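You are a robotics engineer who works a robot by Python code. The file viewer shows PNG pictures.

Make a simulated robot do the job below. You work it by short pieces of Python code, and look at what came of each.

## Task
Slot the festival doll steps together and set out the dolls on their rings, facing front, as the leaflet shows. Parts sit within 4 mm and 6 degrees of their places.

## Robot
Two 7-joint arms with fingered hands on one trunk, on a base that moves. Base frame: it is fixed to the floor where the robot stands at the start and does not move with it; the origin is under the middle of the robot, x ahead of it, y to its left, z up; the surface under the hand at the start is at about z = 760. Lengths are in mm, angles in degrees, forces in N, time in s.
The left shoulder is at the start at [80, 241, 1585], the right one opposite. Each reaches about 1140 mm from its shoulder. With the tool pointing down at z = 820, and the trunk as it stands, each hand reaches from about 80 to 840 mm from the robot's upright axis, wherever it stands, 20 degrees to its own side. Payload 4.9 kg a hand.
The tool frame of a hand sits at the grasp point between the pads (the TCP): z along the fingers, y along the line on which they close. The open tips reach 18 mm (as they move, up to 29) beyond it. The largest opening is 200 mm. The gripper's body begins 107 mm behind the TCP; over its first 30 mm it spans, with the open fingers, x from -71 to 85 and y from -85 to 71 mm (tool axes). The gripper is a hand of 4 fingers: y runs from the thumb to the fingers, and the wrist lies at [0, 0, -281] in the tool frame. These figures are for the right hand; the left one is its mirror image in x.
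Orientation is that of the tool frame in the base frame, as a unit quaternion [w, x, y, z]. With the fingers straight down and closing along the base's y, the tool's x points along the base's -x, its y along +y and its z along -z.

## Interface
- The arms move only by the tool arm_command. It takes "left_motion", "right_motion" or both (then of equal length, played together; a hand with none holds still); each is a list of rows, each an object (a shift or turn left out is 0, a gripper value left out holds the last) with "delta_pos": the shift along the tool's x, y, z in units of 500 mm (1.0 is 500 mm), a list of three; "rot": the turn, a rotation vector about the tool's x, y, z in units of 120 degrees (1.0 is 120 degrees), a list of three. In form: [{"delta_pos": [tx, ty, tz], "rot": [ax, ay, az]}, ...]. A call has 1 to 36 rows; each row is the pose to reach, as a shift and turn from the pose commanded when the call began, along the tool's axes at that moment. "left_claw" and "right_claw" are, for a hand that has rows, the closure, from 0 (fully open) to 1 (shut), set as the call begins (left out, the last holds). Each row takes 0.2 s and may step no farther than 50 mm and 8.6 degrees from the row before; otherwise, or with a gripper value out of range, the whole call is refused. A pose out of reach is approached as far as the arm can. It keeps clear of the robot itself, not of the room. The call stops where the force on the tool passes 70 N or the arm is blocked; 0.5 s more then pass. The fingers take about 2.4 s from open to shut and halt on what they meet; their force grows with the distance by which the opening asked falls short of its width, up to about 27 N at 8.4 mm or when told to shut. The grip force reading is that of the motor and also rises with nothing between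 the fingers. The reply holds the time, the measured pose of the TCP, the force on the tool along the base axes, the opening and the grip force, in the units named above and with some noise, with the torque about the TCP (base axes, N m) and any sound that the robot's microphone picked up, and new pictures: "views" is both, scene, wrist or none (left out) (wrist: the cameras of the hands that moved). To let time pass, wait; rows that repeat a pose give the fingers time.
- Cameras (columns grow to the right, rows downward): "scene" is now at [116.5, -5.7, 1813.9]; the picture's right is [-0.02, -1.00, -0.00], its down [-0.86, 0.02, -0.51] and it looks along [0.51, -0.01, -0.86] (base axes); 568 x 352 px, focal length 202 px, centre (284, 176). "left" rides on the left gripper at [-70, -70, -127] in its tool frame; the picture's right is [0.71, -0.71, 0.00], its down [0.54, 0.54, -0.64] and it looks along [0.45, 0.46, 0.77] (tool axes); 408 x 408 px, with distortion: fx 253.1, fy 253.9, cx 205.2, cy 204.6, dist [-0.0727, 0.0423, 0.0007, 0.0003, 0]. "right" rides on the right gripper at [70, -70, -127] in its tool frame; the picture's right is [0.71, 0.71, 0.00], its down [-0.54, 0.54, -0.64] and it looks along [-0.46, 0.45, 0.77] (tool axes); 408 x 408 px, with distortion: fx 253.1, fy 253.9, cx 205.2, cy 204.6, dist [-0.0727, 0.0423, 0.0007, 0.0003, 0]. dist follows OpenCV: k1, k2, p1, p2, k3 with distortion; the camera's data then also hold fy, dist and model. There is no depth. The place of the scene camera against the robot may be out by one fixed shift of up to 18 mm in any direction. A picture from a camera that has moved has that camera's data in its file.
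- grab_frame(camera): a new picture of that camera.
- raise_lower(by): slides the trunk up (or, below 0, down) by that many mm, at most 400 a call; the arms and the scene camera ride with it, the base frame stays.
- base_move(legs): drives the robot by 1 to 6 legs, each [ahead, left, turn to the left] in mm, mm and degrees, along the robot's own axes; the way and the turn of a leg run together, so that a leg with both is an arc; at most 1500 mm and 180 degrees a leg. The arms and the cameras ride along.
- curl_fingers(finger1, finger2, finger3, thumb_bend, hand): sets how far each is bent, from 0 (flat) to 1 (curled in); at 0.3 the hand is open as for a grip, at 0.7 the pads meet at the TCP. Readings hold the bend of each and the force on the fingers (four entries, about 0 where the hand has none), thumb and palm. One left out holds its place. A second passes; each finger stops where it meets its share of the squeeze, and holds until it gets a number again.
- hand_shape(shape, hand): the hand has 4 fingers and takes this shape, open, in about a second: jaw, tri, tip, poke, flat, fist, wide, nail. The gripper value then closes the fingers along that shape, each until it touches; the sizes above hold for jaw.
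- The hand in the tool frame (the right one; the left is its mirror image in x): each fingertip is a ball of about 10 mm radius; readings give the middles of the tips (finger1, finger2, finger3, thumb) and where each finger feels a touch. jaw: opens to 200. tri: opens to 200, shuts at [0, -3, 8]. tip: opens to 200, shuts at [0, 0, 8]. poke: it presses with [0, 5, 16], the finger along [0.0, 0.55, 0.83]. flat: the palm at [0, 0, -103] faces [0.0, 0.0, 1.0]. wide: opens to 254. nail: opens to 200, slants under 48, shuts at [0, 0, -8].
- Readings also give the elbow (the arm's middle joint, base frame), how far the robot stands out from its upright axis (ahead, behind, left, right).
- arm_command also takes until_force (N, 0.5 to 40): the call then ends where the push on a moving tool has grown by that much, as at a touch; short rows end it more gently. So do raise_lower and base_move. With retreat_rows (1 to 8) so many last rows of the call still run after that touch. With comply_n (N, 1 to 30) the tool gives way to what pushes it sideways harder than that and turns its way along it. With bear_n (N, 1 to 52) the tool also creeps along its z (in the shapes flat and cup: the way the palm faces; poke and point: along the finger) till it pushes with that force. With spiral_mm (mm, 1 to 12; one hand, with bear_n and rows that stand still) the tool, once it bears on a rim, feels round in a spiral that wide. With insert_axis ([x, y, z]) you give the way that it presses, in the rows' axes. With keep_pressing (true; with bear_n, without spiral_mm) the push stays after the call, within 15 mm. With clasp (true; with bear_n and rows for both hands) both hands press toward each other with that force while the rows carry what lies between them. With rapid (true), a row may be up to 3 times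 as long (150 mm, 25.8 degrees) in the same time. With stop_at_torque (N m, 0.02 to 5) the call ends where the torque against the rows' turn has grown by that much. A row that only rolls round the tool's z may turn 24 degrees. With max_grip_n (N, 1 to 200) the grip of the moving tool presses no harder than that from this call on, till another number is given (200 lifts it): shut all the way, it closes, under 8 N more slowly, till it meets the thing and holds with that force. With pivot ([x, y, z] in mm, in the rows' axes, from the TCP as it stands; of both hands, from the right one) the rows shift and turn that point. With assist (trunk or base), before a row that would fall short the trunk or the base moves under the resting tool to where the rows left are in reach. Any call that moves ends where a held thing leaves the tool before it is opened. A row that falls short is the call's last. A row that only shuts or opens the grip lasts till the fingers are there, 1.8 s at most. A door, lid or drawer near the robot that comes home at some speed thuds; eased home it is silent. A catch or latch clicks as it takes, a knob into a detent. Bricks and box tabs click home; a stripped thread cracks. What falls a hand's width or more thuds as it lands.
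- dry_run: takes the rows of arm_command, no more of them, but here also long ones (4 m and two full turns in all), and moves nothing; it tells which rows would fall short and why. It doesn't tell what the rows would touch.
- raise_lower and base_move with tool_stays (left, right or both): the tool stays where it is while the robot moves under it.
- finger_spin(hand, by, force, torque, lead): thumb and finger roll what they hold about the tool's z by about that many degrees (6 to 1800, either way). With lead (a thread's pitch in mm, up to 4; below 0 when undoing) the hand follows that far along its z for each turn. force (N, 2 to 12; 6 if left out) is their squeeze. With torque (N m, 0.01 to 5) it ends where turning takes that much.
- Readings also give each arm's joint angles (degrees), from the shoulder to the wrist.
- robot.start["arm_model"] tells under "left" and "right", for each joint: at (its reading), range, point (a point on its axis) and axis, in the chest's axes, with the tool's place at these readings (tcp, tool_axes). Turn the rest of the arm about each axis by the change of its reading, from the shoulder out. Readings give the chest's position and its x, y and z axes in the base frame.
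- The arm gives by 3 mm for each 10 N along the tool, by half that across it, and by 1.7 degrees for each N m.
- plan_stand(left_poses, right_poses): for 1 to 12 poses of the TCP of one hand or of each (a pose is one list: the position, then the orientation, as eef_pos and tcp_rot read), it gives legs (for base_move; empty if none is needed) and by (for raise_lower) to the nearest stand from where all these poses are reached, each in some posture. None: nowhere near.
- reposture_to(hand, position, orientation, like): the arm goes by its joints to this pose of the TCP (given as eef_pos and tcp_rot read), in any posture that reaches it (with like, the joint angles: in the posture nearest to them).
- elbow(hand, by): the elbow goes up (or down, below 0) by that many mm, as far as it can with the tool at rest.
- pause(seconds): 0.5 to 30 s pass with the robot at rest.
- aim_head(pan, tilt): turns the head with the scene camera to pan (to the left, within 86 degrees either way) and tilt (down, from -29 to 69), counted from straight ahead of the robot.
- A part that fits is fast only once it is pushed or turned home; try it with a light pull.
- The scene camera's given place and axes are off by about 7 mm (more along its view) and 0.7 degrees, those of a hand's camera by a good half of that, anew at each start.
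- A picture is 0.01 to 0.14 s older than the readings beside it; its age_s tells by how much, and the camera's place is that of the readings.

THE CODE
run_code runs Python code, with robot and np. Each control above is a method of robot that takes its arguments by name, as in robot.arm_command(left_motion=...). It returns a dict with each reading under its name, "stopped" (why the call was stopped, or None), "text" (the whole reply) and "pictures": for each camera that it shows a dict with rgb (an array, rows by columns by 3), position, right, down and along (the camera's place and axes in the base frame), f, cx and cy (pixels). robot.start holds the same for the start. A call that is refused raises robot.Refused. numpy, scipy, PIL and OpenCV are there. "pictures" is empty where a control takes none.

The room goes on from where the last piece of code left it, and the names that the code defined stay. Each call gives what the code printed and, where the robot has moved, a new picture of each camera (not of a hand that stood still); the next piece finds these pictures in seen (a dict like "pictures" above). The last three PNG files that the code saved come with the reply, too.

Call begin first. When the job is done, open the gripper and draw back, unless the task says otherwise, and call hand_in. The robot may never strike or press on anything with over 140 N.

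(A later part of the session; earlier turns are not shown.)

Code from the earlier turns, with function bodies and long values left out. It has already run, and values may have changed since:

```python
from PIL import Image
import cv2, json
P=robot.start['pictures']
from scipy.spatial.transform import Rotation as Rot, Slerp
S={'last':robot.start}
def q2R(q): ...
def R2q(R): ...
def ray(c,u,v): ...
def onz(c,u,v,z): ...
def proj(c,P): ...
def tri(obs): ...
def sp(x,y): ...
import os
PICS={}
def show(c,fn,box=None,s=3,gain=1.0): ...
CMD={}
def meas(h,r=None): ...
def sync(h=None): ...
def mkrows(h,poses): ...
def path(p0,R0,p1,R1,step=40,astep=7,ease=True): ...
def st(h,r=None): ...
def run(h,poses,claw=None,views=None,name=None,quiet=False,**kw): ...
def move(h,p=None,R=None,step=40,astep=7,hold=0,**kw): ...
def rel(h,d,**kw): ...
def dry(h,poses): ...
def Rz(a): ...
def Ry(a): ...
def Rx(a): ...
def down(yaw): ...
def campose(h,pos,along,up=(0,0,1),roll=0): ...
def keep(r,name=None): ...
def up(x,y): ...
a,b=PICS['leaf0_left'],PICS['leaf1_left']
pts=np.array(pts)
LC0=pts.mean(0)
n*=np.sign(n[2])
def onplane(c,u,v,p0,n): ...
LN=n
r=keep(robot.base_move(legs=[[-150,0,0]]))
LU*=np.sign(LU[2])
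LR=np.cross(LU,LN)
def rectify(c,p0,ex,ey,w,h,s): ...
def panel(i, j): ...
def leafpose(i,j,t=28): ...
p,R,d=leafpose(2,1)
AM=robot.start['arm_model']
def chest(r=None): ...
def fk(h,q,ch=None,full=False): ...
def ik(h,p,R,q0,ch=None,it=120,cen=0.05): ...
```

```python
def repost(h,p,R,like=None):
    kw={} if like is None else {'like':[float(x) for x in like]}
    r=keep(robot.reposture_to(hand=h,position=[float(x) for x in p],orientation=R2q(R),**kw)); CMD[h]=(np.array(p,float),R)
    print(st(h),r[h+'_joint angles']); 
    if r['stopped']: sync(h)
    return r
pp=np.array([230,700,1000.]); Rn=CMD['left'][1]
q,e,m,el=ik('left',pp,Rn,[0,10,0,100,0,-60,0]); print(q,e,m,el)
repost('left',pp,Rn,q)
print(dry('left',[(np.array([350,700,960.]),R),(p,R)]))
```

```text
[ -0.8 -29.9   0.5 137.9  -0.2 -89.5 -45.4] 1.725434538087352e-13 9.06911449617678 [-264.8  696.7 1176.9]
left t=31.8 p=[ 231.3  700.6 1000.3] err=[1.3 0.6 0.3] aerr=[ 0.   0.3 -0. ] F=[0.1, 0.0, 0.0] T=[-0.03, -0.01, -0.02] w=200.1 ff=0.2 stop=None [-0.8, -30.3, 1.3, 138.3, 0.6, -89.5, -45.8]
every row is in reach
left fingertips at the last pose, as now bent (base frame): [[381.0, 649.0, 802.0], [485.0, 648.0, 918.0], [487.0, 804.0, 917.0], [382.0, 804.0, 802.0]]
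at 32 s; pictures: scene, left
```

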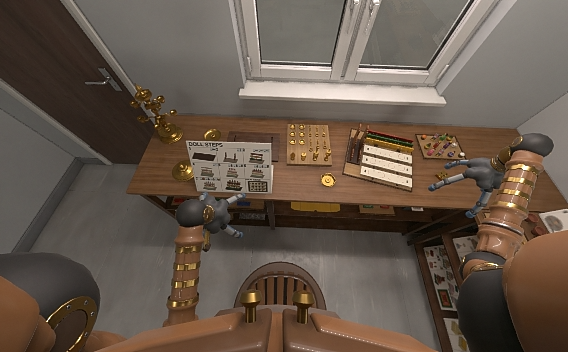

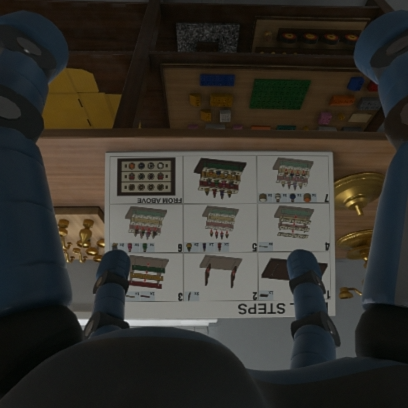

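```python
move('left',p+LN*60,R,step=30)
def lookpanel(i,j,fn,w=150,h=100):
    p,R,d=leafpose(i,j)
    move('left',p,R,step=20,hold=1,name=f'pan{i}{j}')
    c=PICS[f'pan{i}{j}_left']
    a=rectify(c,panel(i,j),LR,-LU,w,h,7)
    show(a,fn,s=1,gain=1.4)
lookpanel(2,1,'a.png'); lookpanel(2,2,'b.png'); lookpanel(0,2,'c.png')
```

```text
left t=33.8 p=[376.2 726.9 893.4] err=[ 0.2 -0.3 -1.6] aerr=[-0.   0.1 -0.1] F=[-0.4, 0.3, -0.7] T=[-0.02, 0.0, -0.02] w=200.1 ff=0.0 stop=None
left t=35.3 p=[428.1 727.2 865.2] err=[0.2 0.7 0.2] aerr=[-0.1  0.1  0. ] F=[-0.1, 0.0, -0.4] T=[0.01, 0.05, -0.01] w=200.1 ff=0.2 stop=None
left t=37.3 p=[425.3 592.9 865.4] err=[-1.1  1.4 -0.5] aerr=[-0.1  0.1  0. ] F=[0.2, 0.7, 0.4] T=[0.01, 0.0, 0.0] w=200.1 ff=0.1 stop=None
left t=39.8 p=[ 517.   591.1 1019.7] err=[ 3.1 -0.4  2.3] aerr=[-0.1  0.1  0. ] F=[1.5, -0.2, 0.2] T=[-0.01, 0.01, 0.01] w=200.1 ff=0.0 stop=None
at 40 s; pictures: scene, left, a.png, b.png, c.png
```

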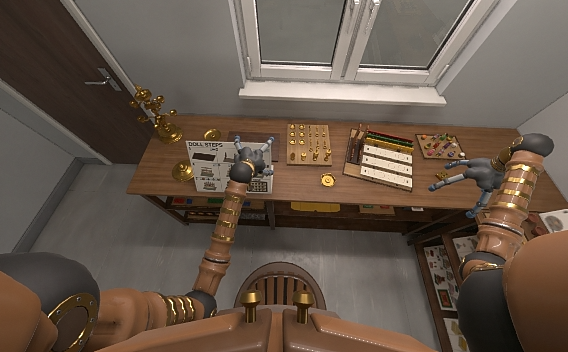

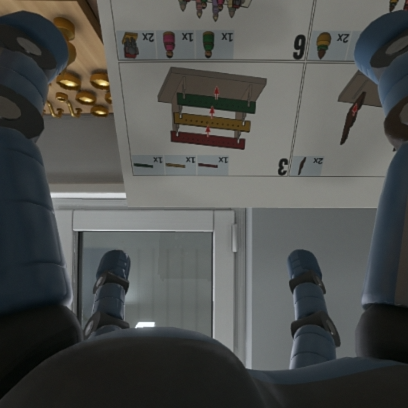

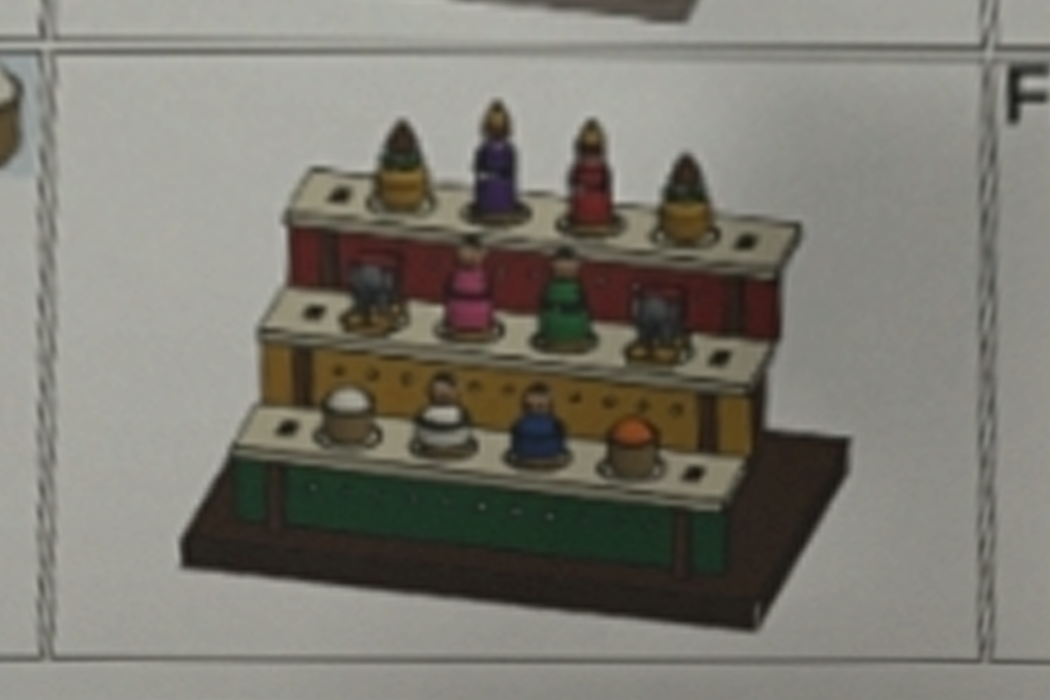

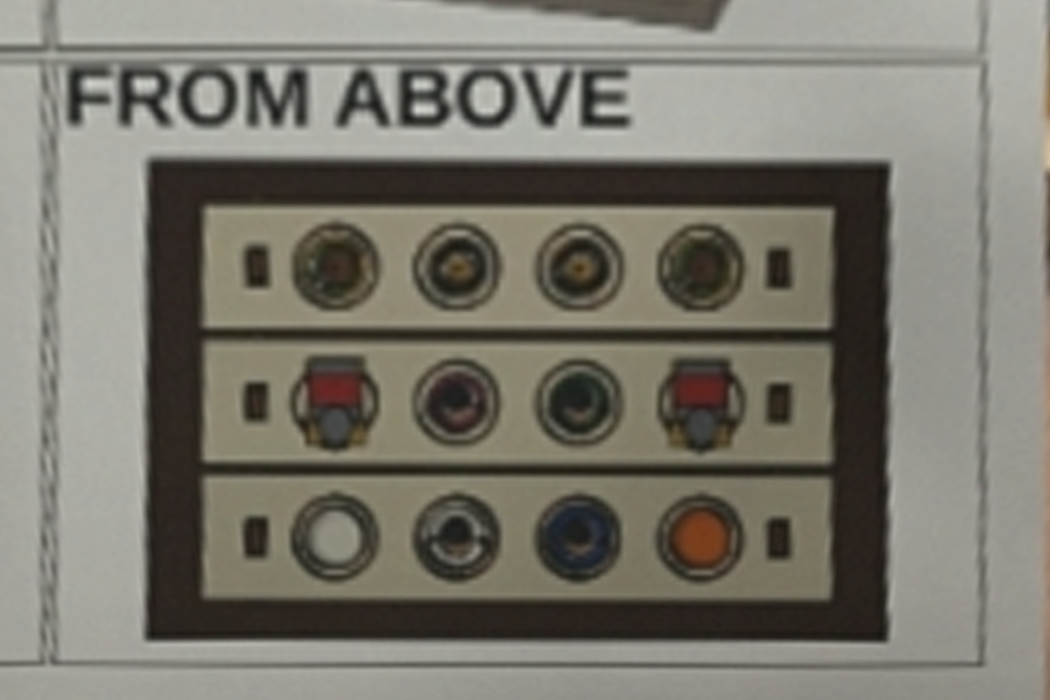

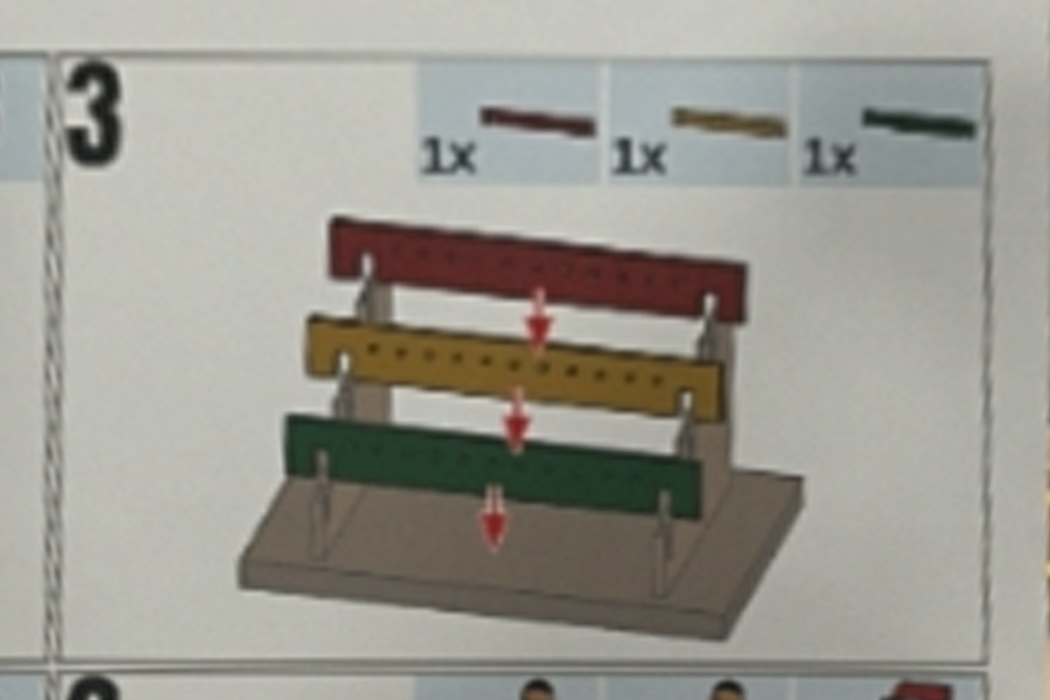

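```python
ims=[]
for (i,j) in [(0,1),(1,2),(1,1),(1,0),(2,0)]:
    lookpanel(i,j,'t.png'); ims.append(Image.open('t.png').copy())
def mont(ims,fn,cols=2,s=1):
    w=max(i.width for i in ims);h=max(i.height for i in ims);rows=(len(ims)+cols-1)//cols
    M=Image.new('RGB',(w*cols,h*rows))
    for k,i in enumerate(ims): M.paste(i,((k%cols)*w,(k//cols)*h))
    if s!=1: M=M.resize((int(M.width*s),int(M.height*s)),Image.LANCZOS)
    M.save(fn)
os.remove('t.png')
mont([ims[0],ims[3]],'a.png',s=0.75); mont([ims[2],ims[1]],'b.png',s=0.75); ims[4].save('c.png')
rel('left',LN*120)
```

```text
left t=41.9 p=[ 516.8  724.4 1016.9] err=[ 1.3 -2.1  0.3] aerr=[-0.   0.1 -0.1] F=[0.4, 0.2, -0.6] T=[0.01, 0.05, -0.05] w=200.1 ff=0.2 stop=None
left t=44.3 p=[469.1 592.2 941. ] err=[-1.1  0.7 -0.7] aerr=[-0.1  0.1  0. ] F=[-0.3, -0.4, -0.2] T=[0.03, 0.0, 0.0] w=200.1 ff=0.1 stop=None
left t=46.3 p=[471.6 726.7 941. ] err=[-0.1  0.2  0.2] aerr=[-0.   0.1 -0.1] F=[0.7, 0.3, 0.0] T=[0.01, -0.03, -0.01] w=200.1 ff=0.1 stop=None
left t=48.3 p=[474.3 861.7 940.2] err=[1.1 0.3 0.3] aerr=[-0.1  0.1  0. ] F=[1.0, -0.1, -0.9] T=[0.0, -0.03, -0.02] w=200.1 ff=0.0 stop=None
left t=49.9 p=[429.3 859.5 864. ] err=[-0.1 -1.9 -0.1] aerr=[ 0.1  0.  -0.2] F=[-0.5, -0.4, -0.6] T=[0.01, 0.02, 0.01] w=200.1 ff=0.0 stop=None
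left t=51.4 p=[321.5 862.6 925.3] err=[-4.  -0.4  1.2] aerr=[-0.   0.1 -0.1] F=[0.1, -0.8, 0.5] T=[-0.04, -0.03, -0.01] w=200.1 ff=0.0 stop=None
at 51 s; pictures: scene, left, a.png, b.png, c.png
```

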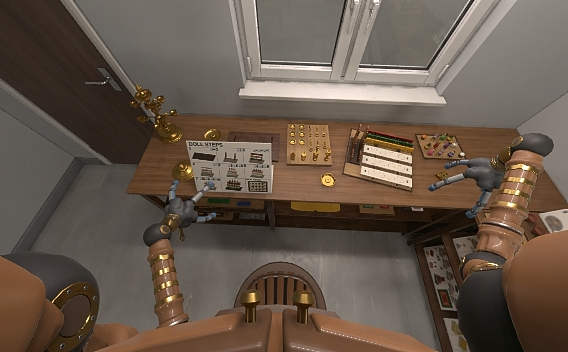

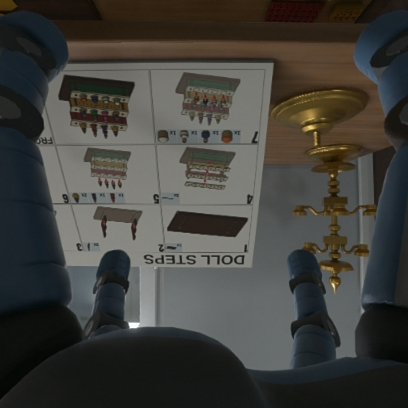

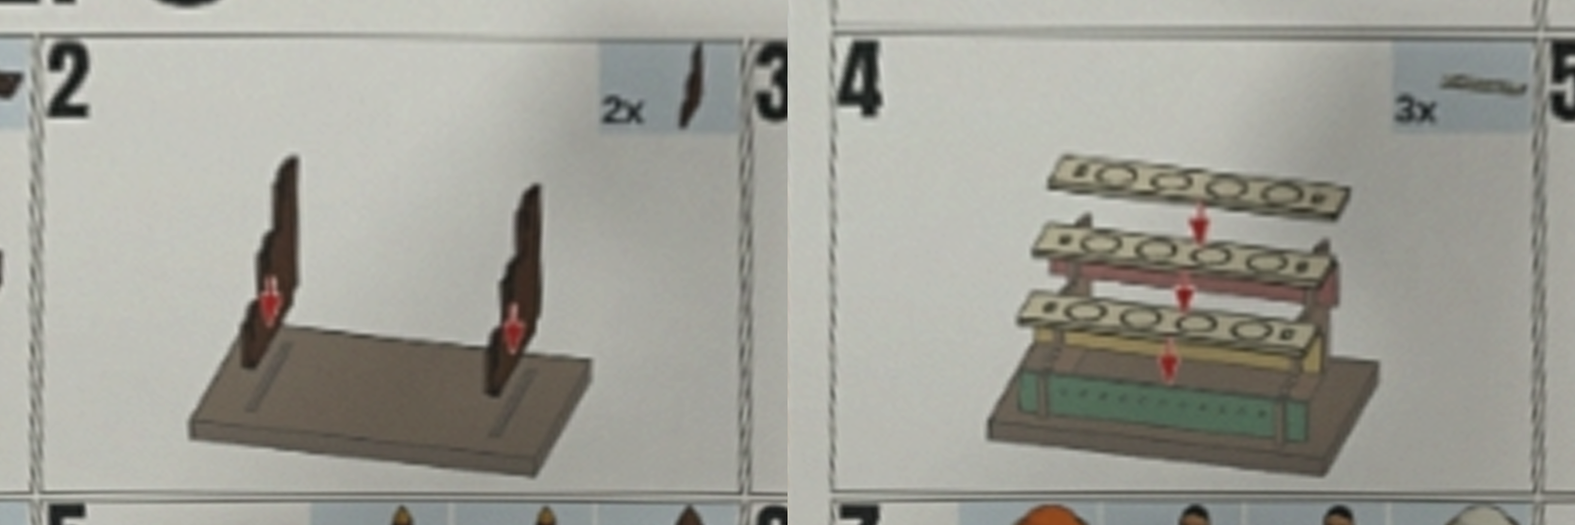

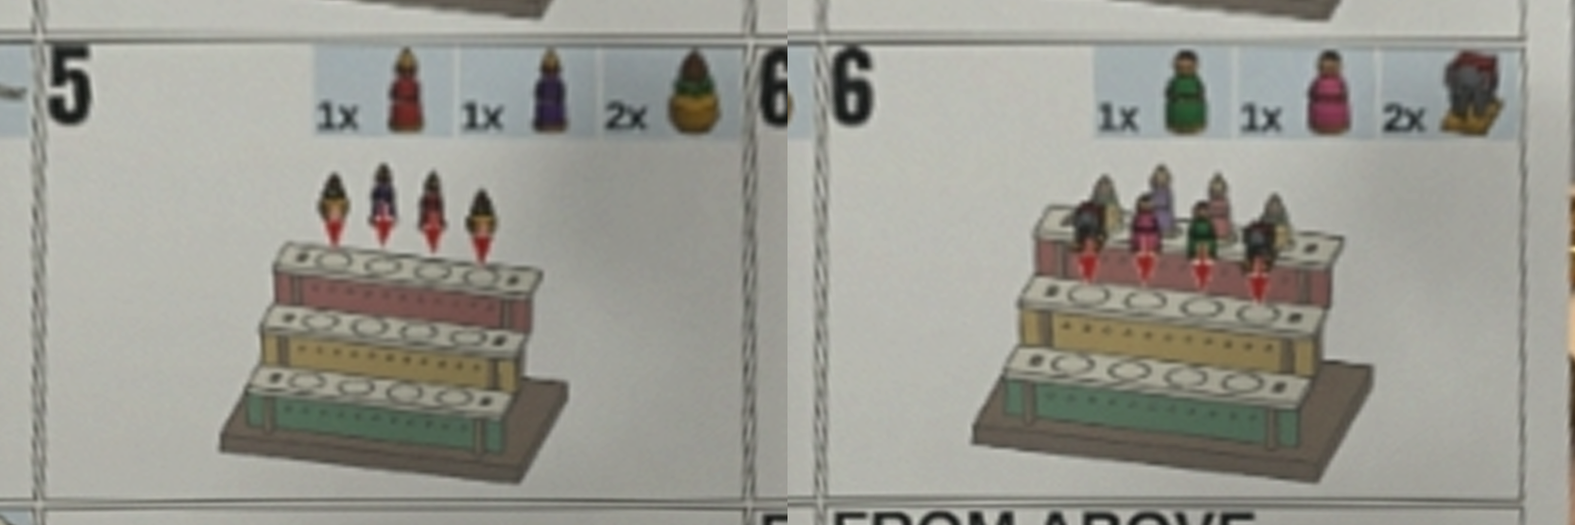

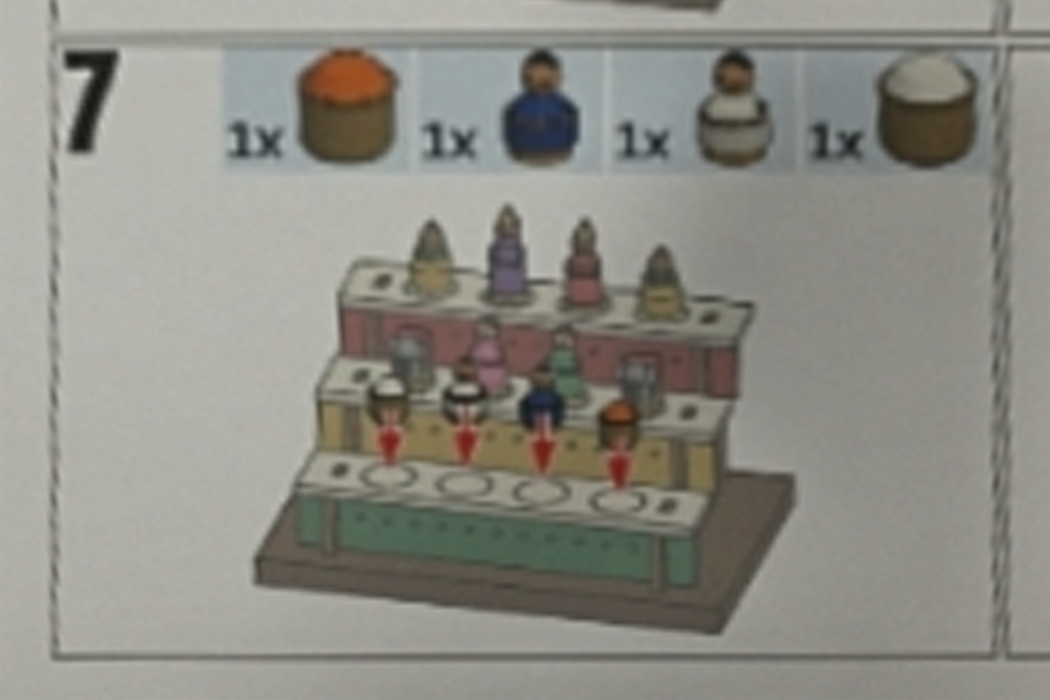

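```python
move('left',[300,720,1200],down(-135))
print(S['last']['left_joint angles'],S['last']['left_elbow'])
r=keep(robot.base_move(legs=[[180,-60,0]])); sync(); print(r['robot x, y, heading'],r['stopped'])
print(meas('left')[0],meas('right')[0])
print(dry('left',[(np.array([760,665,1200.]),down(-135)),(np.array([760,665,1000.]),down(-135))]))
```

```text
left t=57.8 p=[ 301.1  722.3 1195.7] err=[ 1.1  2.3 -4.3] aerr=[ 0.1 -0.7  0.2] F=[0.2, -0.1, 0.0] T=[0.0, -0.04, -0.01] w=200.1 ff=0.1 stop=None
[-106.2, -53.0, 88.5, 138.3, 61.6, -115.3, 12.8] [58.3, 1027.1, 1313.5]
[30.8, 392.8, 0.6] None
[ 483.3  661.1 1194.2] [ 536.1 -346.  1053.9]
left hand would fall short: row 1, 2 (row 1: joint 1, 6 at its end (1 is at the shoulder); short by 277.0 mm and 1.0 degrees; another posture of the arm reaches the last pose; with assist the robot looks for a place from which the rows are in reach)
left fingertips at the last pose, as now bent (base frame): [[682.0, 588.0, 993.0], [838.0, 588.0, 994.0], [837.0, 744.0, 994.0], [682.0, 744.0, 993.0]]
at 60 s; pictures: scene, right, left
```

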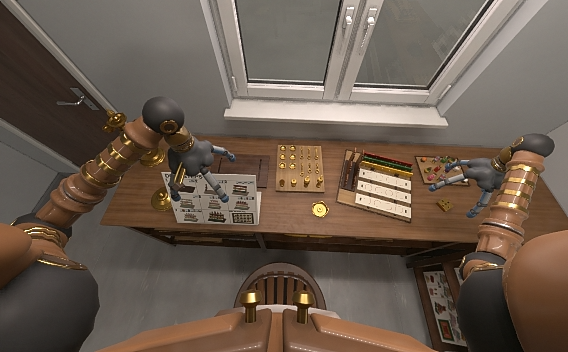

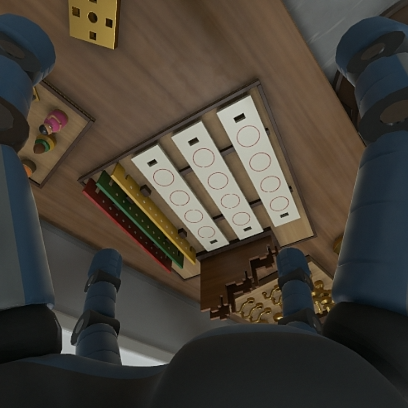

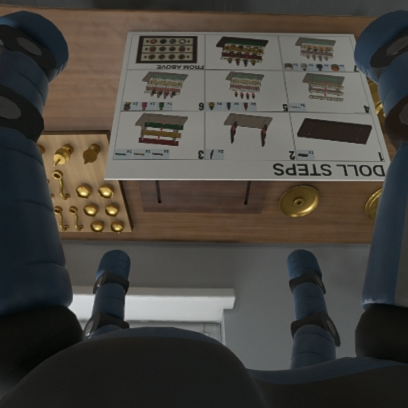

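```python
r=keep(robot.raise_lower(by=130)); sync()
pp=np.array([640,660,1190.])
q,e,m,el=ik('left',pp,down(-135),[0,10,0,100,0,-90,0]); print(q,e,m,el)
repost('left',pp,down(-135),q)
print(S['last']['left_elbow'])
# sill from two scene views
a=P['scene']; b=PICS['b1_scene']
print(tri([(a,149.5,117),(b,248,136)]), tri([(a,370,120),(b,440,139)]))
```

```text
[  12.    16.1  -11.8  105.7    3.7 -115.   -44.3] 37.553627442512926 0.0 [ 265.9  662.2 1292.7]
left t=72.1 p=[ 639.7  661.1 1189.7] err=[-0.3  1.1 -0.3] aerr=[-0.1 -0.1  0. ] F=[-0.3, -0.5, -0.2] T=[-0.01, -0.01, 0.0] w=200.1 ff=0.0 stop=None [52.7, 27.6, -65.2, 106.2, 27.9, -115.4, -22.9]
[269.0, 791.2, 1327.4]
(array([ 905.6,  669.6, 1069.1]), [14.9, 14.9]) (array([ 950.4, -503.9,  991.4]), [4.8, 4.8])
at 72 s; pictures: scene, right, left
```

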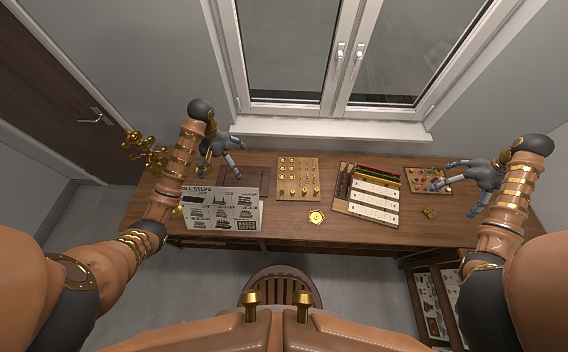

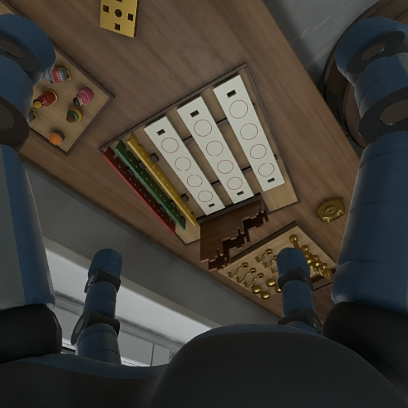

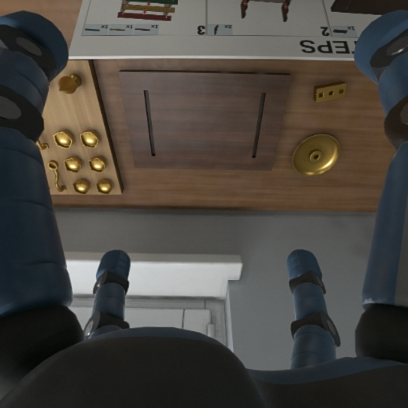

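```python
r=keep(robot.grab_frame(camera='left'),'bp0')
move('left',[740,660,1150],down(-135),hold=1,name='bp1')
move('left',[740,520,1150],down(-135),hold=1,name='bp2')
mont([show(PICS[f'bp{i}_left'],'t.png',box=(40,0,370,330),s=2.4,gain=1.3) for i in (1,2)],'a.png'); os.remove('t.png')
```

```text
left t=73.4 p=[ 739.9  662.9 1150.3] err=[-0.1  2.9  0.3] aerr=[-0.1  0.2 -0.1] F=[0.4, -0.3, 0.8] T=[0.01, 0.01, 0.02] w=200.1 ff=0.1 stop=None
!! large error 6.220932405998316 time_s: 75.0
left_eef_pos: [742.6, 521.3, 1144.5]
left_tcp_rot: [0.0, 0.924, 0.382, -0.002]
left_force: [0.6, 0.1, -1.0]
left_ft_torque: [0.0, 0.01, -0.02]
left_gripper_width: 200.1
left_finger_force:
left t=75.0 p=[ 742.6  521.3 1144.5] err=[ 2.6  1.3 -5.5] aerr=[-0.1  0.2 -0.1] F=[0.6, 0.1, -1.0] T=[0.0, 0.01, -0.02] w=200.1 ff=0.0 stop=None
at 75 s; pictures: scene, left, a.png
```

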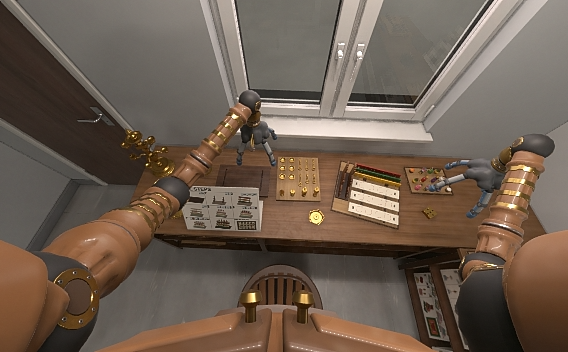

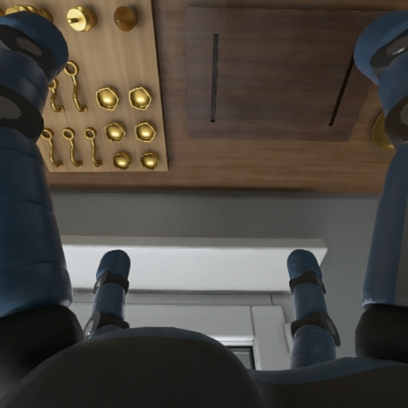

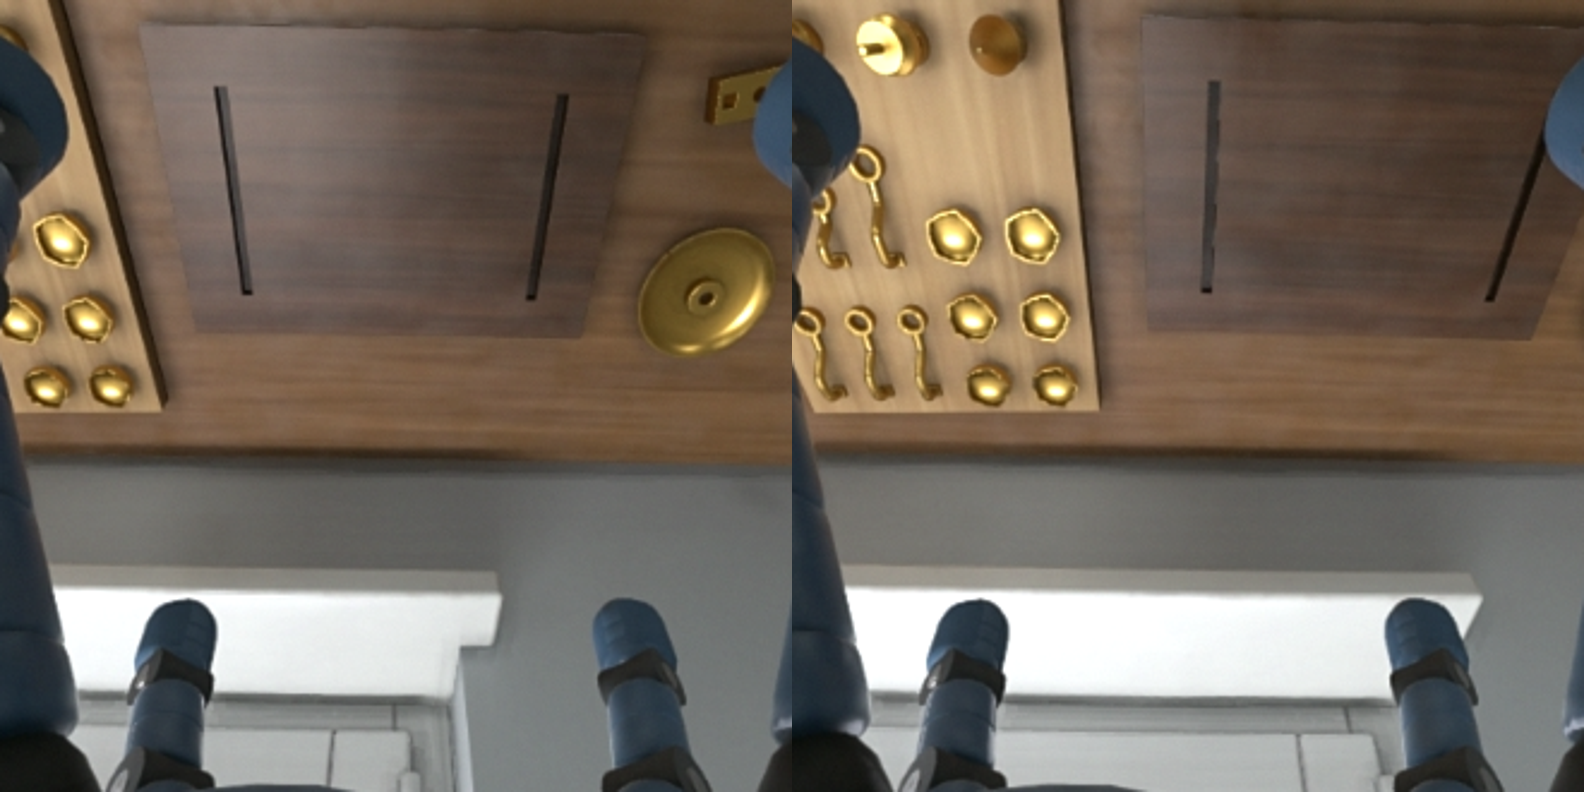

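```python
def u2(x,y,k): return (40+(x-792*k)/2.4-0.5,y/2.4-0.5)
a,b=PICS['bp1_left'],PICS['bp2_left']
for n,(p0,p1) in dict(sillTop=((502,592),(1482,595)),sillBot=((497,572),(1470,574)),slotRF=((221,86),(1215,81)),slotRB=((247,295),(1206,293)),slotLB=((531,301),(1489,302)),cFR=((138,22),(1141,16)),cBR=((196,332),(1148,332)),cBL=((582,337),(1532,339)),brassB=((161,411),(1098,410))).items():
    print(n,*tri([(a,*u2(*p0,0)),(b,*u2(*p1,1))]))
print('slotLF',onz(a,*u2(562,94,0),776),'cFL',onz(a,*u2(648,33,0),776),'wall',onz(a,*u2(400,460,0),760))
```

```text
sillTop [992.1 739.8 973.1] [0.0, 0.0]
sillBot [993.6 738.9 950.9] [0.4, 0.4]
slotRF [687.9 537.  775.5] [0.1, 0.1]
slotRB [838.7 533.1 778.4] [0.3, 0.3]
slotLB [845.6 775.4 775.4] [0.4, 0.4]
cFR [651.8 487.6 773.8] [0.3, 0.3]
cBR [871.1 483.6 781.8] [0.5, 0.5]
cBL [880.1 826.6 772.8] [0.1, 0.1]
brassB [950.1 433.3 783.3] [0.6, 0.6]
slotLF [693.  777.3 776. ] cFL [657.9 829.3 776. ] wall [1027.7  663.3  760. ]
at 75 s; pictures: none, as the robot has not moved
```

```python
move('left',[600,760,1180],down(-135))
def ft(h='right'):
    r=S['last']; return f"{r[h+'_shape']} w={r[h+'_gripper_width']} bend={r[h+'_bend']} tips={r[h+'_fingertips']} ff={r[h+'_finger forces']}"
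ims=[]
for sh in ('tip','nail','tri','jaw'):
    keep(robot.hand_shape(shape=sh,hand='right')); print(ft())
    for cl in (0.7,0.85,1.0):
        r=move('right',claw=cl,hold=3,quiet=True,name=f'sh_{sh}_{cl}'); print(cl,ft())
        if cl==0.85: ims.append(Image.fromarray(r['pictures']['right']['rgb']))
mont(ims,'a.png',cols=4)
```

```text
left t=77.2 p=[ 601.5  762.1 1178.3] err=[ 1.5  2.1 -1.7] aerr=[-0.1 -0.   0. ] F=[0.0, -0.1, -1.0] T=[0.04, -0.05, 0.01] w=200.1 ff=0.1 stop=None
tip w=199.8 bend=[0.0, 0.3, 0.0, 0.3] tips=[[141.7, -0.1, -10.0], [0.6, 109.7, 8.3], [-141.8, 0.3, -9.7], [0.4, -109.7, 8.3]] ff=[0.0, 0.1, 0.1, 0.0, 0.0, 0.1]
0.7 tip w=59.4 bend=[0.0, 0.58, 0.0, 0.58] tips=[[145.8, -0.7, -12.5], [-0.6, 39.8, 8.0], [-146.0, 0.2, -14.2], [0.2, -38.7, 7.6]] ff=[0.0, 0.0, 0.1, 0.1, 0.0, 0.0]
0.85 tip w=30.0 bend=[0.0, 0.65, 0.0, 0.64] tips=[[142.2, -0.7, -9.0], [-0.5, 23.6, 7.2], [-145.8, -0.3, -12.7], [-0.1, -24.3, 7.1]] ff=[0.1, 0.0, 0.0, 0.0, 0.0, 0.0]
1.0 tip w=0.1 bend=[0.15, 0.71, 0.18, 0.7] tips=[[129.9, 0.7, 0.0], [0.1, 5.7, 7.5], [-127.2, -0.5, 0.3], [-0.1, -5.8, 8.1]] ff=[0.0, 0.1, 0.0, 0.1, 0.0, 0.0]
nail w=189.1 bend=[0.0, 0.33, 0.0, 0.32] tips=[[142.6, -0.1, -10.5], [0.4, 101.8, 12.1], [-144.3, -0.2, -12.8], [0.2, -105.1, 10.9]] ff=[0.1, 0.1, 0.0, 0.0, 0.0, 0.1]
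0.7 nail w=59.9 bend=[0.0, 0.6, 0.0, 0.53] tips=[[147.2, 1.0, -13.7], [0.1, 39.0, 0.2], [-146.1, 0.2, -12.8], [-0.4, -39.4, 0.4]] ff=[0.0, 0.1, 0.1, 0.0, 0.1, 0.1]
0.85 nail w=29.1 bend=[0.0, 0.7, 0.0, 0.59] tips=[[146.3, 0.1, -14.0], [0.1, 23.6, -8.2], [-145.6, 0.0, -11.7], [0.3, -24.5, -7.9]] ff=[0.0, 0.0, 0.0, 0.0, 0.0, 0.0]
1.0 nail w=0.0 bend=[0.18, 0.76, 0.19, 0.89] tips=[[127.0, -0.2, -0.3], [-0.9, 7.0, -9.1], [-126.1, 0.7, 0.2], [-0.6, -6.0, -9.5]] ff=[0.0, 0.0, 0.0, 0.0, 0.0, 0.0]
tri w=192.9 bend=[0.29, 0.34, 0.3, 0.32] tips=[[110.9, -0.3, 8.7], [0.0, 100.1, 11.4], [-108.9, -0.2, 8.3], [0.2, -106.0, 9.7]] ff=[0.1, 0.0, 0.1, 0.1, 0.0, 0.1]
0.7 tri w=60.4 bend=[0.58, 0.58, 0.58, 0.58] tips=[[38.9, 0.0, 7.5], [-0.5, 38.8, 7.5], [-38.9, -0.3, 8.1], [0.3, -39.5, 7.8]] ff=[0.0, 0.0, 0.0, 0.0, 0.0, 0.0]
0.85 tri w=29.8 bend=[0.64, 0.64, 0.64, 0.64] tips=[[26.0, 0.1, 7.4], [0.7, 23.9, 8.1], [-25.3, 0.5, 8.4], [0.5, -25.8, 8.0]] ff=[0.1, 0.0, 0.0, 0.0, 0.1, 0.1]
1.0 tri w=0.0 bend=[0.7, 0.7, 0.7, 0.7] tips=[[10.4, -0.2, 9.2], [0.8, 8.6, 8.5], [-9.5, 0.6, 9.1], [0.4, -9.2, 7.4]] ff=[0.0, 0.0, 0.0, 0.1, 0.1, 0.0]
jaw w=186.6 bend=[0.31, 0.31, 0.31, 0.33] tips=[[106.5, -0.5, 8.6], [0.1, 105.7, 8.5], [-107.3, 0.6, 9.3], [-0.1, -103.1, 10.7]] ff=[0.1, 0.0, 0.0, 0.0, 0.0, 0.0]
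0.7 jaw w=60.3 bend=[0.58, 0.58, 0.58, 0.58] tips=[[39.9, -0.1, 8.2], [-0.7, 38.8, 7.6], [-39.9, -0.7, 7.7], [0.5, -40.0, 8.6]] ff=[0.0, 0.0, 0.0, 0.0, 0.0, 0.1]
0.85 jaw w=29.7 bend=[0.64, 0.64, 0.64, 0.64] tips=[[25.3, 0.1, 8.5], [-0.6, 24.1, 8.2], [-25.3, -0.1, 8.2], [0.5, -24.7, 7.8]] ff=[0.0, 0.0, 0.0, 0.0, 0.0, 0.0]
1.0 jaw w=0.1 bend=[0.7, 0.69, 0.7, 0.7] tips=[[9.3, 0.9, 8.3], [-1.0, 11.1, 9.4], [-9.9, 0.3, 9.9], [0.5, -7.8, 8.7]] ff=[0.1, 0.0, 0.1, 0.0, 0.0, 0.1]
at 111 s; pictures: scene, right, left, a.png
```

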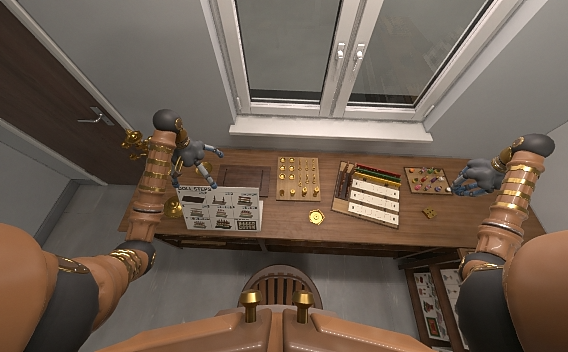

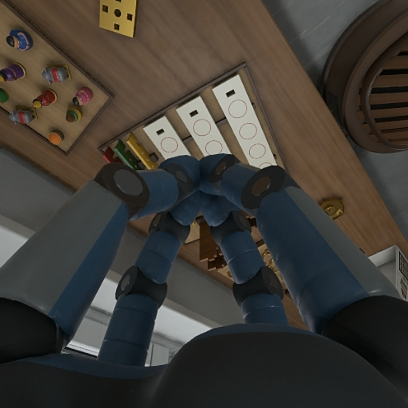

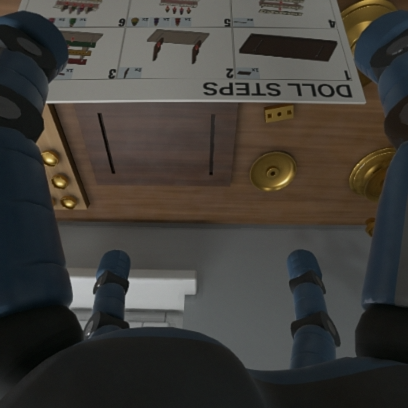

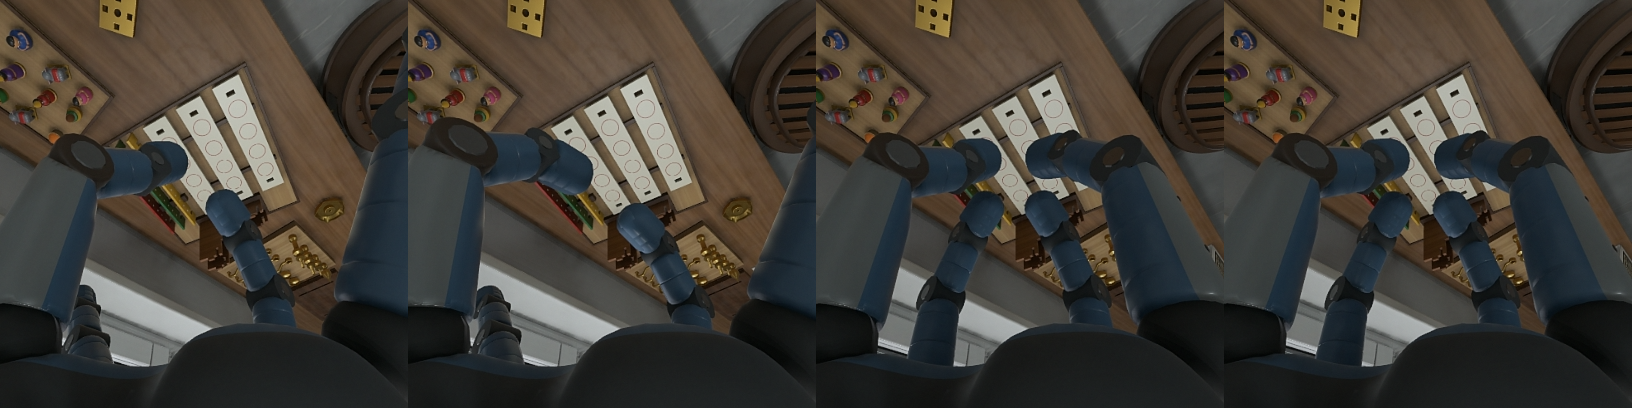

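```python
keep(robot.hand_shape(shape='tip',hand='right'))
move('right',[560,100,1180],down(-90),claw=0.85)
p,R=campose('left',[560,500,1290],[0,-1,-0.12],up=(0,0,-1)); print(p,R[:,2])
print(dry('left',[(np.array([600,700,1200.]),down(-225)),(p,R)]))
print(S['last']['right_joint angles'])
```

```text
right t=115.8 p=[ 557.8  102.  1182.3] err=[-2.2  2.   2.3] aerr=[-0.2 -0.3  0. ] F=[-0.4, 0.0, 0.8] T=[0.04, -0.01, -0.04] w=29.6 ff=0.1 stop=None
[ 558.7  341.5 1266.4] [ 0.  -0.7 -0.7]
every row is in reach
left fingertips at the last pose, as now bent (base frame): [[481.0, 393.0, 1207.0], [481.0, 279.0, 1314.0], [636.0, 279.0, 1314.0], [637.0, 393.0, 1208.0]]
[78.9, 27.7, -89.1, 118.7, 30.6, -115.3, 25.1]
at 116 s; pictures: scene, right
```

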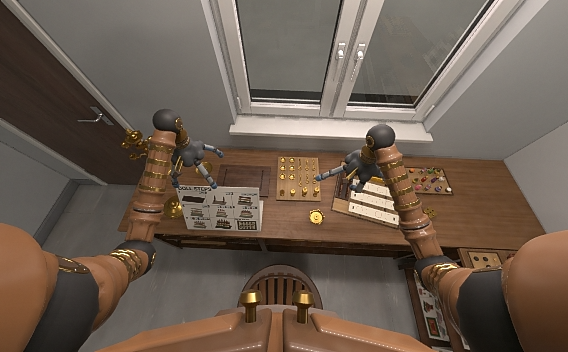

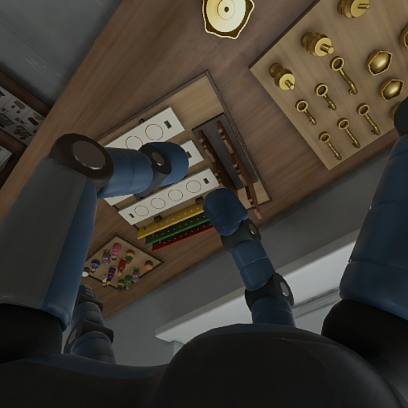

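```python
p,R=campose('left',[560,520,1250],[0,-1,0.0],up=(0,0,-1))
move('left',[600,700,1200.],down(-225)); move('left',p,R,hold=1)
def g(h,name=None):
    r=robot.grab_frame(camera=h); c=r['pictures'][h]
    if name: PICS[name+'_'+h]=c
    return c
def sv(): return show(g('left'),'t.png',box=(115,90,295,250),s=3,gain=1.4).rotate(180)
ims=[sv()]
keep(robot.hand_shape(shape='nail',hand='right')); move('right',claw=0.85,hold=3,quiet=True); ims.append(sv())
keep(robot.hand_shape(shape='tip',hand='right')); move('right',claw=0.85,hold=3,quiet=True)
keep(robot.curl_fingers(hand='right',finger1=1.0,finger3=1.0)); print(ft()); keep(robot.pause(seconds=1.5)); print(ft()); ims.append(sv())
mont(ims,'a.png',cols=3); os.remove('t.png')
```

```text
left t=119.9 p=[ 598.7  700.1 1200.3] err=[-1.3  0.1  0.3] aerr=[-0.1  0.  -0.2] F=[0.1, 0.7, 0.1] T=[-0.02, -0.01, 0.02] w=200.1 ff=0.0 stop=None
left t=123.3 p=[ 558.7  361.  1244.7] err=[ 0.   1.1 -0.7] aerr=[0.3 0.3 0.3] F=[-0.1, -0.1, 0.5] T=[0.01, -0.04, 0.03] w=200.1 ff=0.0 stop=None
fingers w=87.6 bend=[0.34, 0.64, 0.34, 0.64] tips=[[98.6, 0.2, 13.3], [0.3, 24.8, 8.3], [-99.4, -0.1, 12.7], [-0.8, -24.8, 9.1]] ff=[0.0, 0.0, 0.0, 0.0, 0.0, 0.0]
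fingers w=18.7 bend=[0.65, 0.64, 0.65, 0.64] tips=[[21.4, -0.1, 6.8], [0.3, 24.8, 8.3], [-22.8, -0.3, 7.0], [-0.8, -24.8, 9.1]] ff=[0.0, 0.1, 0.0, 0.1, 0.0, 0.0]
at 137 s; pictures: scene, right, left, a.png
```

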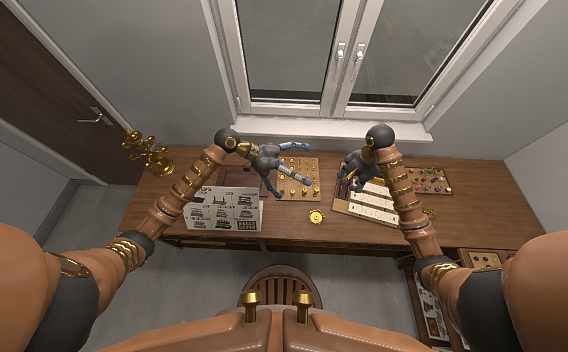

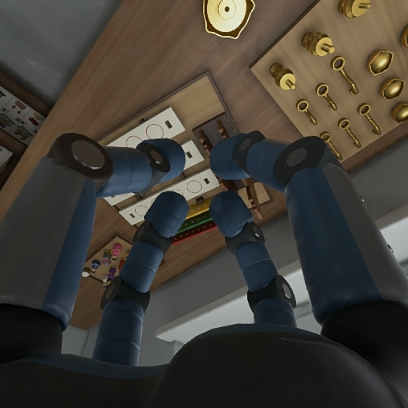

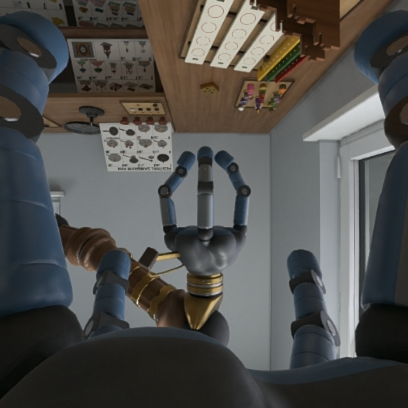

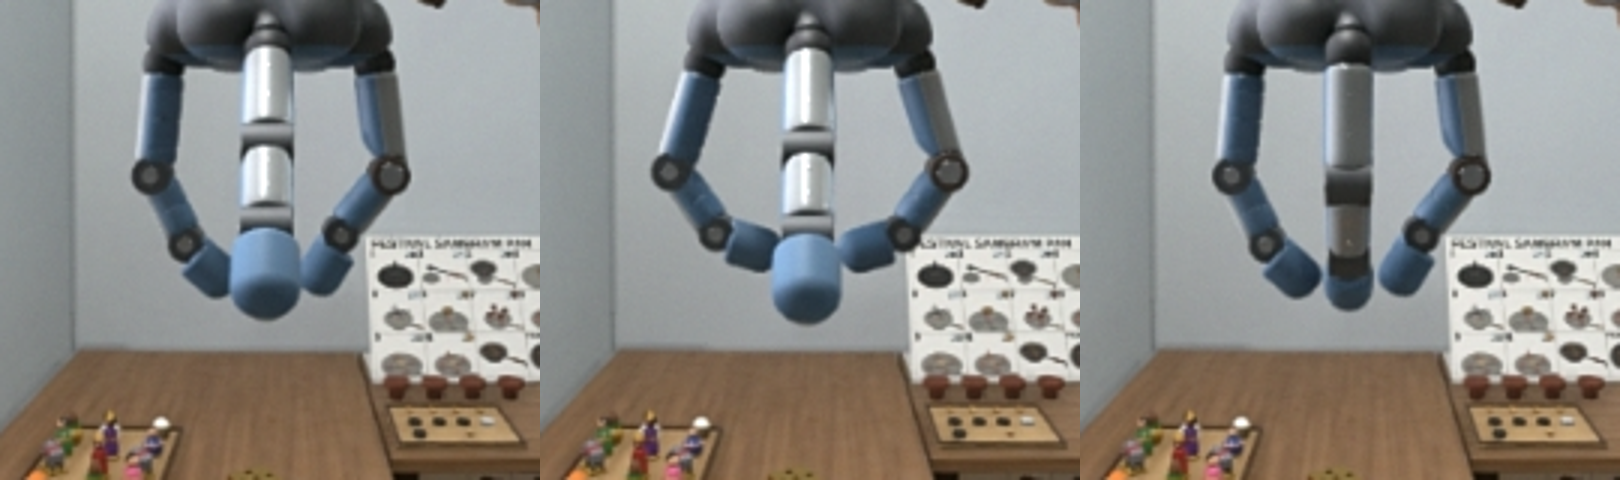

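```python
keep(robot.pause(seconds=2)); print(ft()); ims=[sv()]
keep(robot.hand_shape(shape='fist',hand='right')); keep(robot.pause(seconds=2)); print(ft()); ims.append(sv())
keep(robot.hand_shape(shape='poke',hand='right')); keep(robot.pause(seconds=2)); print(ft()); ims.append(sv())
keep(robot.hand_shape(shape='tip',hand='right')); move('right',R=down(-70),claw=0.92,hold=3,quiet=True); print(ft()); ims.append(sv())
move('right',R=down(-70),claw=0.7,hold=3,quiet=True); print(ft()); ims.append(sv())
keep(robot.hand_shape(shape='nail',hand='right')); move('right',claw=0.7,hold=3,quiet=True);  print(ft()); ims.append(sv())
mont(ims,'a.png',cols=3); os.remove('t.png')
```

```text
fingers w=12.3 bend=[0.73, 0.64, 0.73, 0.64] tips=[[7.4, -0.5, -1.1], [0.3, 24.8, 8.3], [-7.4, 0.1, -0.8], [-0.8, -24.8, 9.1]] ff=[0.1, 0.0, 0.0, 0.1, 0.0, 0.0]
fist w=0.1 bend=[1.0, 0.93, 0.98, 1.0] tips=[[-13.9, 2.2, -99.1], [11.0, -23.4, -41.0], [13.7, -0.5, -55.4], [0.0, -1.6, -86.7]] ff=[0.0, 0.0, 0.0, 0.1, 0.0, 0.0]
poke w=0.1 bend=[0.75, 0.75, 0.75, 0.83] tips=[[34.0, 0.3, -38.1], [1.0, 34.5, -39.2], [-34.3, -0.3, -39.0], [0.4, 0.3, 7.6]] ff=[0.1, 0.1, 0.0, 0.0, 0.0, 0.1]
tip w=77.2 bend=[0.0, 0.57, 0.0, 0.52] tips=[[142.9, 0.5, -9.7], [-0.4, 42.7, 7.3], [-145.7, 0.6, -13.0], [1.1, -55.8, 9.2]] ff=[0.0, 0.0, 0.0, 0.0, 0.0, 0.0]
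tip w=58.5 bend=[0.04, 0.58, 0.0, 0.58] tips=[[137.1, 0.0, -4.9], [-0.4, 39.9, 8.1], [-145.7, 0.6, -13.0], [0.5, -40.2, 7.7]] ff=[0.1, 0.0, 0.0, 0.1, 0.1, 0.0]
nail w=59.2 bend=[0.0, 0.6, 0.0, 0.53] tips=[[146.8, 0.2, -14.6], [-0.3, 39.1, 0.1], [-145.7, 0.6, -13.0], [-0.7, -39.0, 0.0]] ff=[0.0, 0.0, 0.0, 0.0, 0.0, 0.1]
at 156 s; pictures: scene, right, a.png
```

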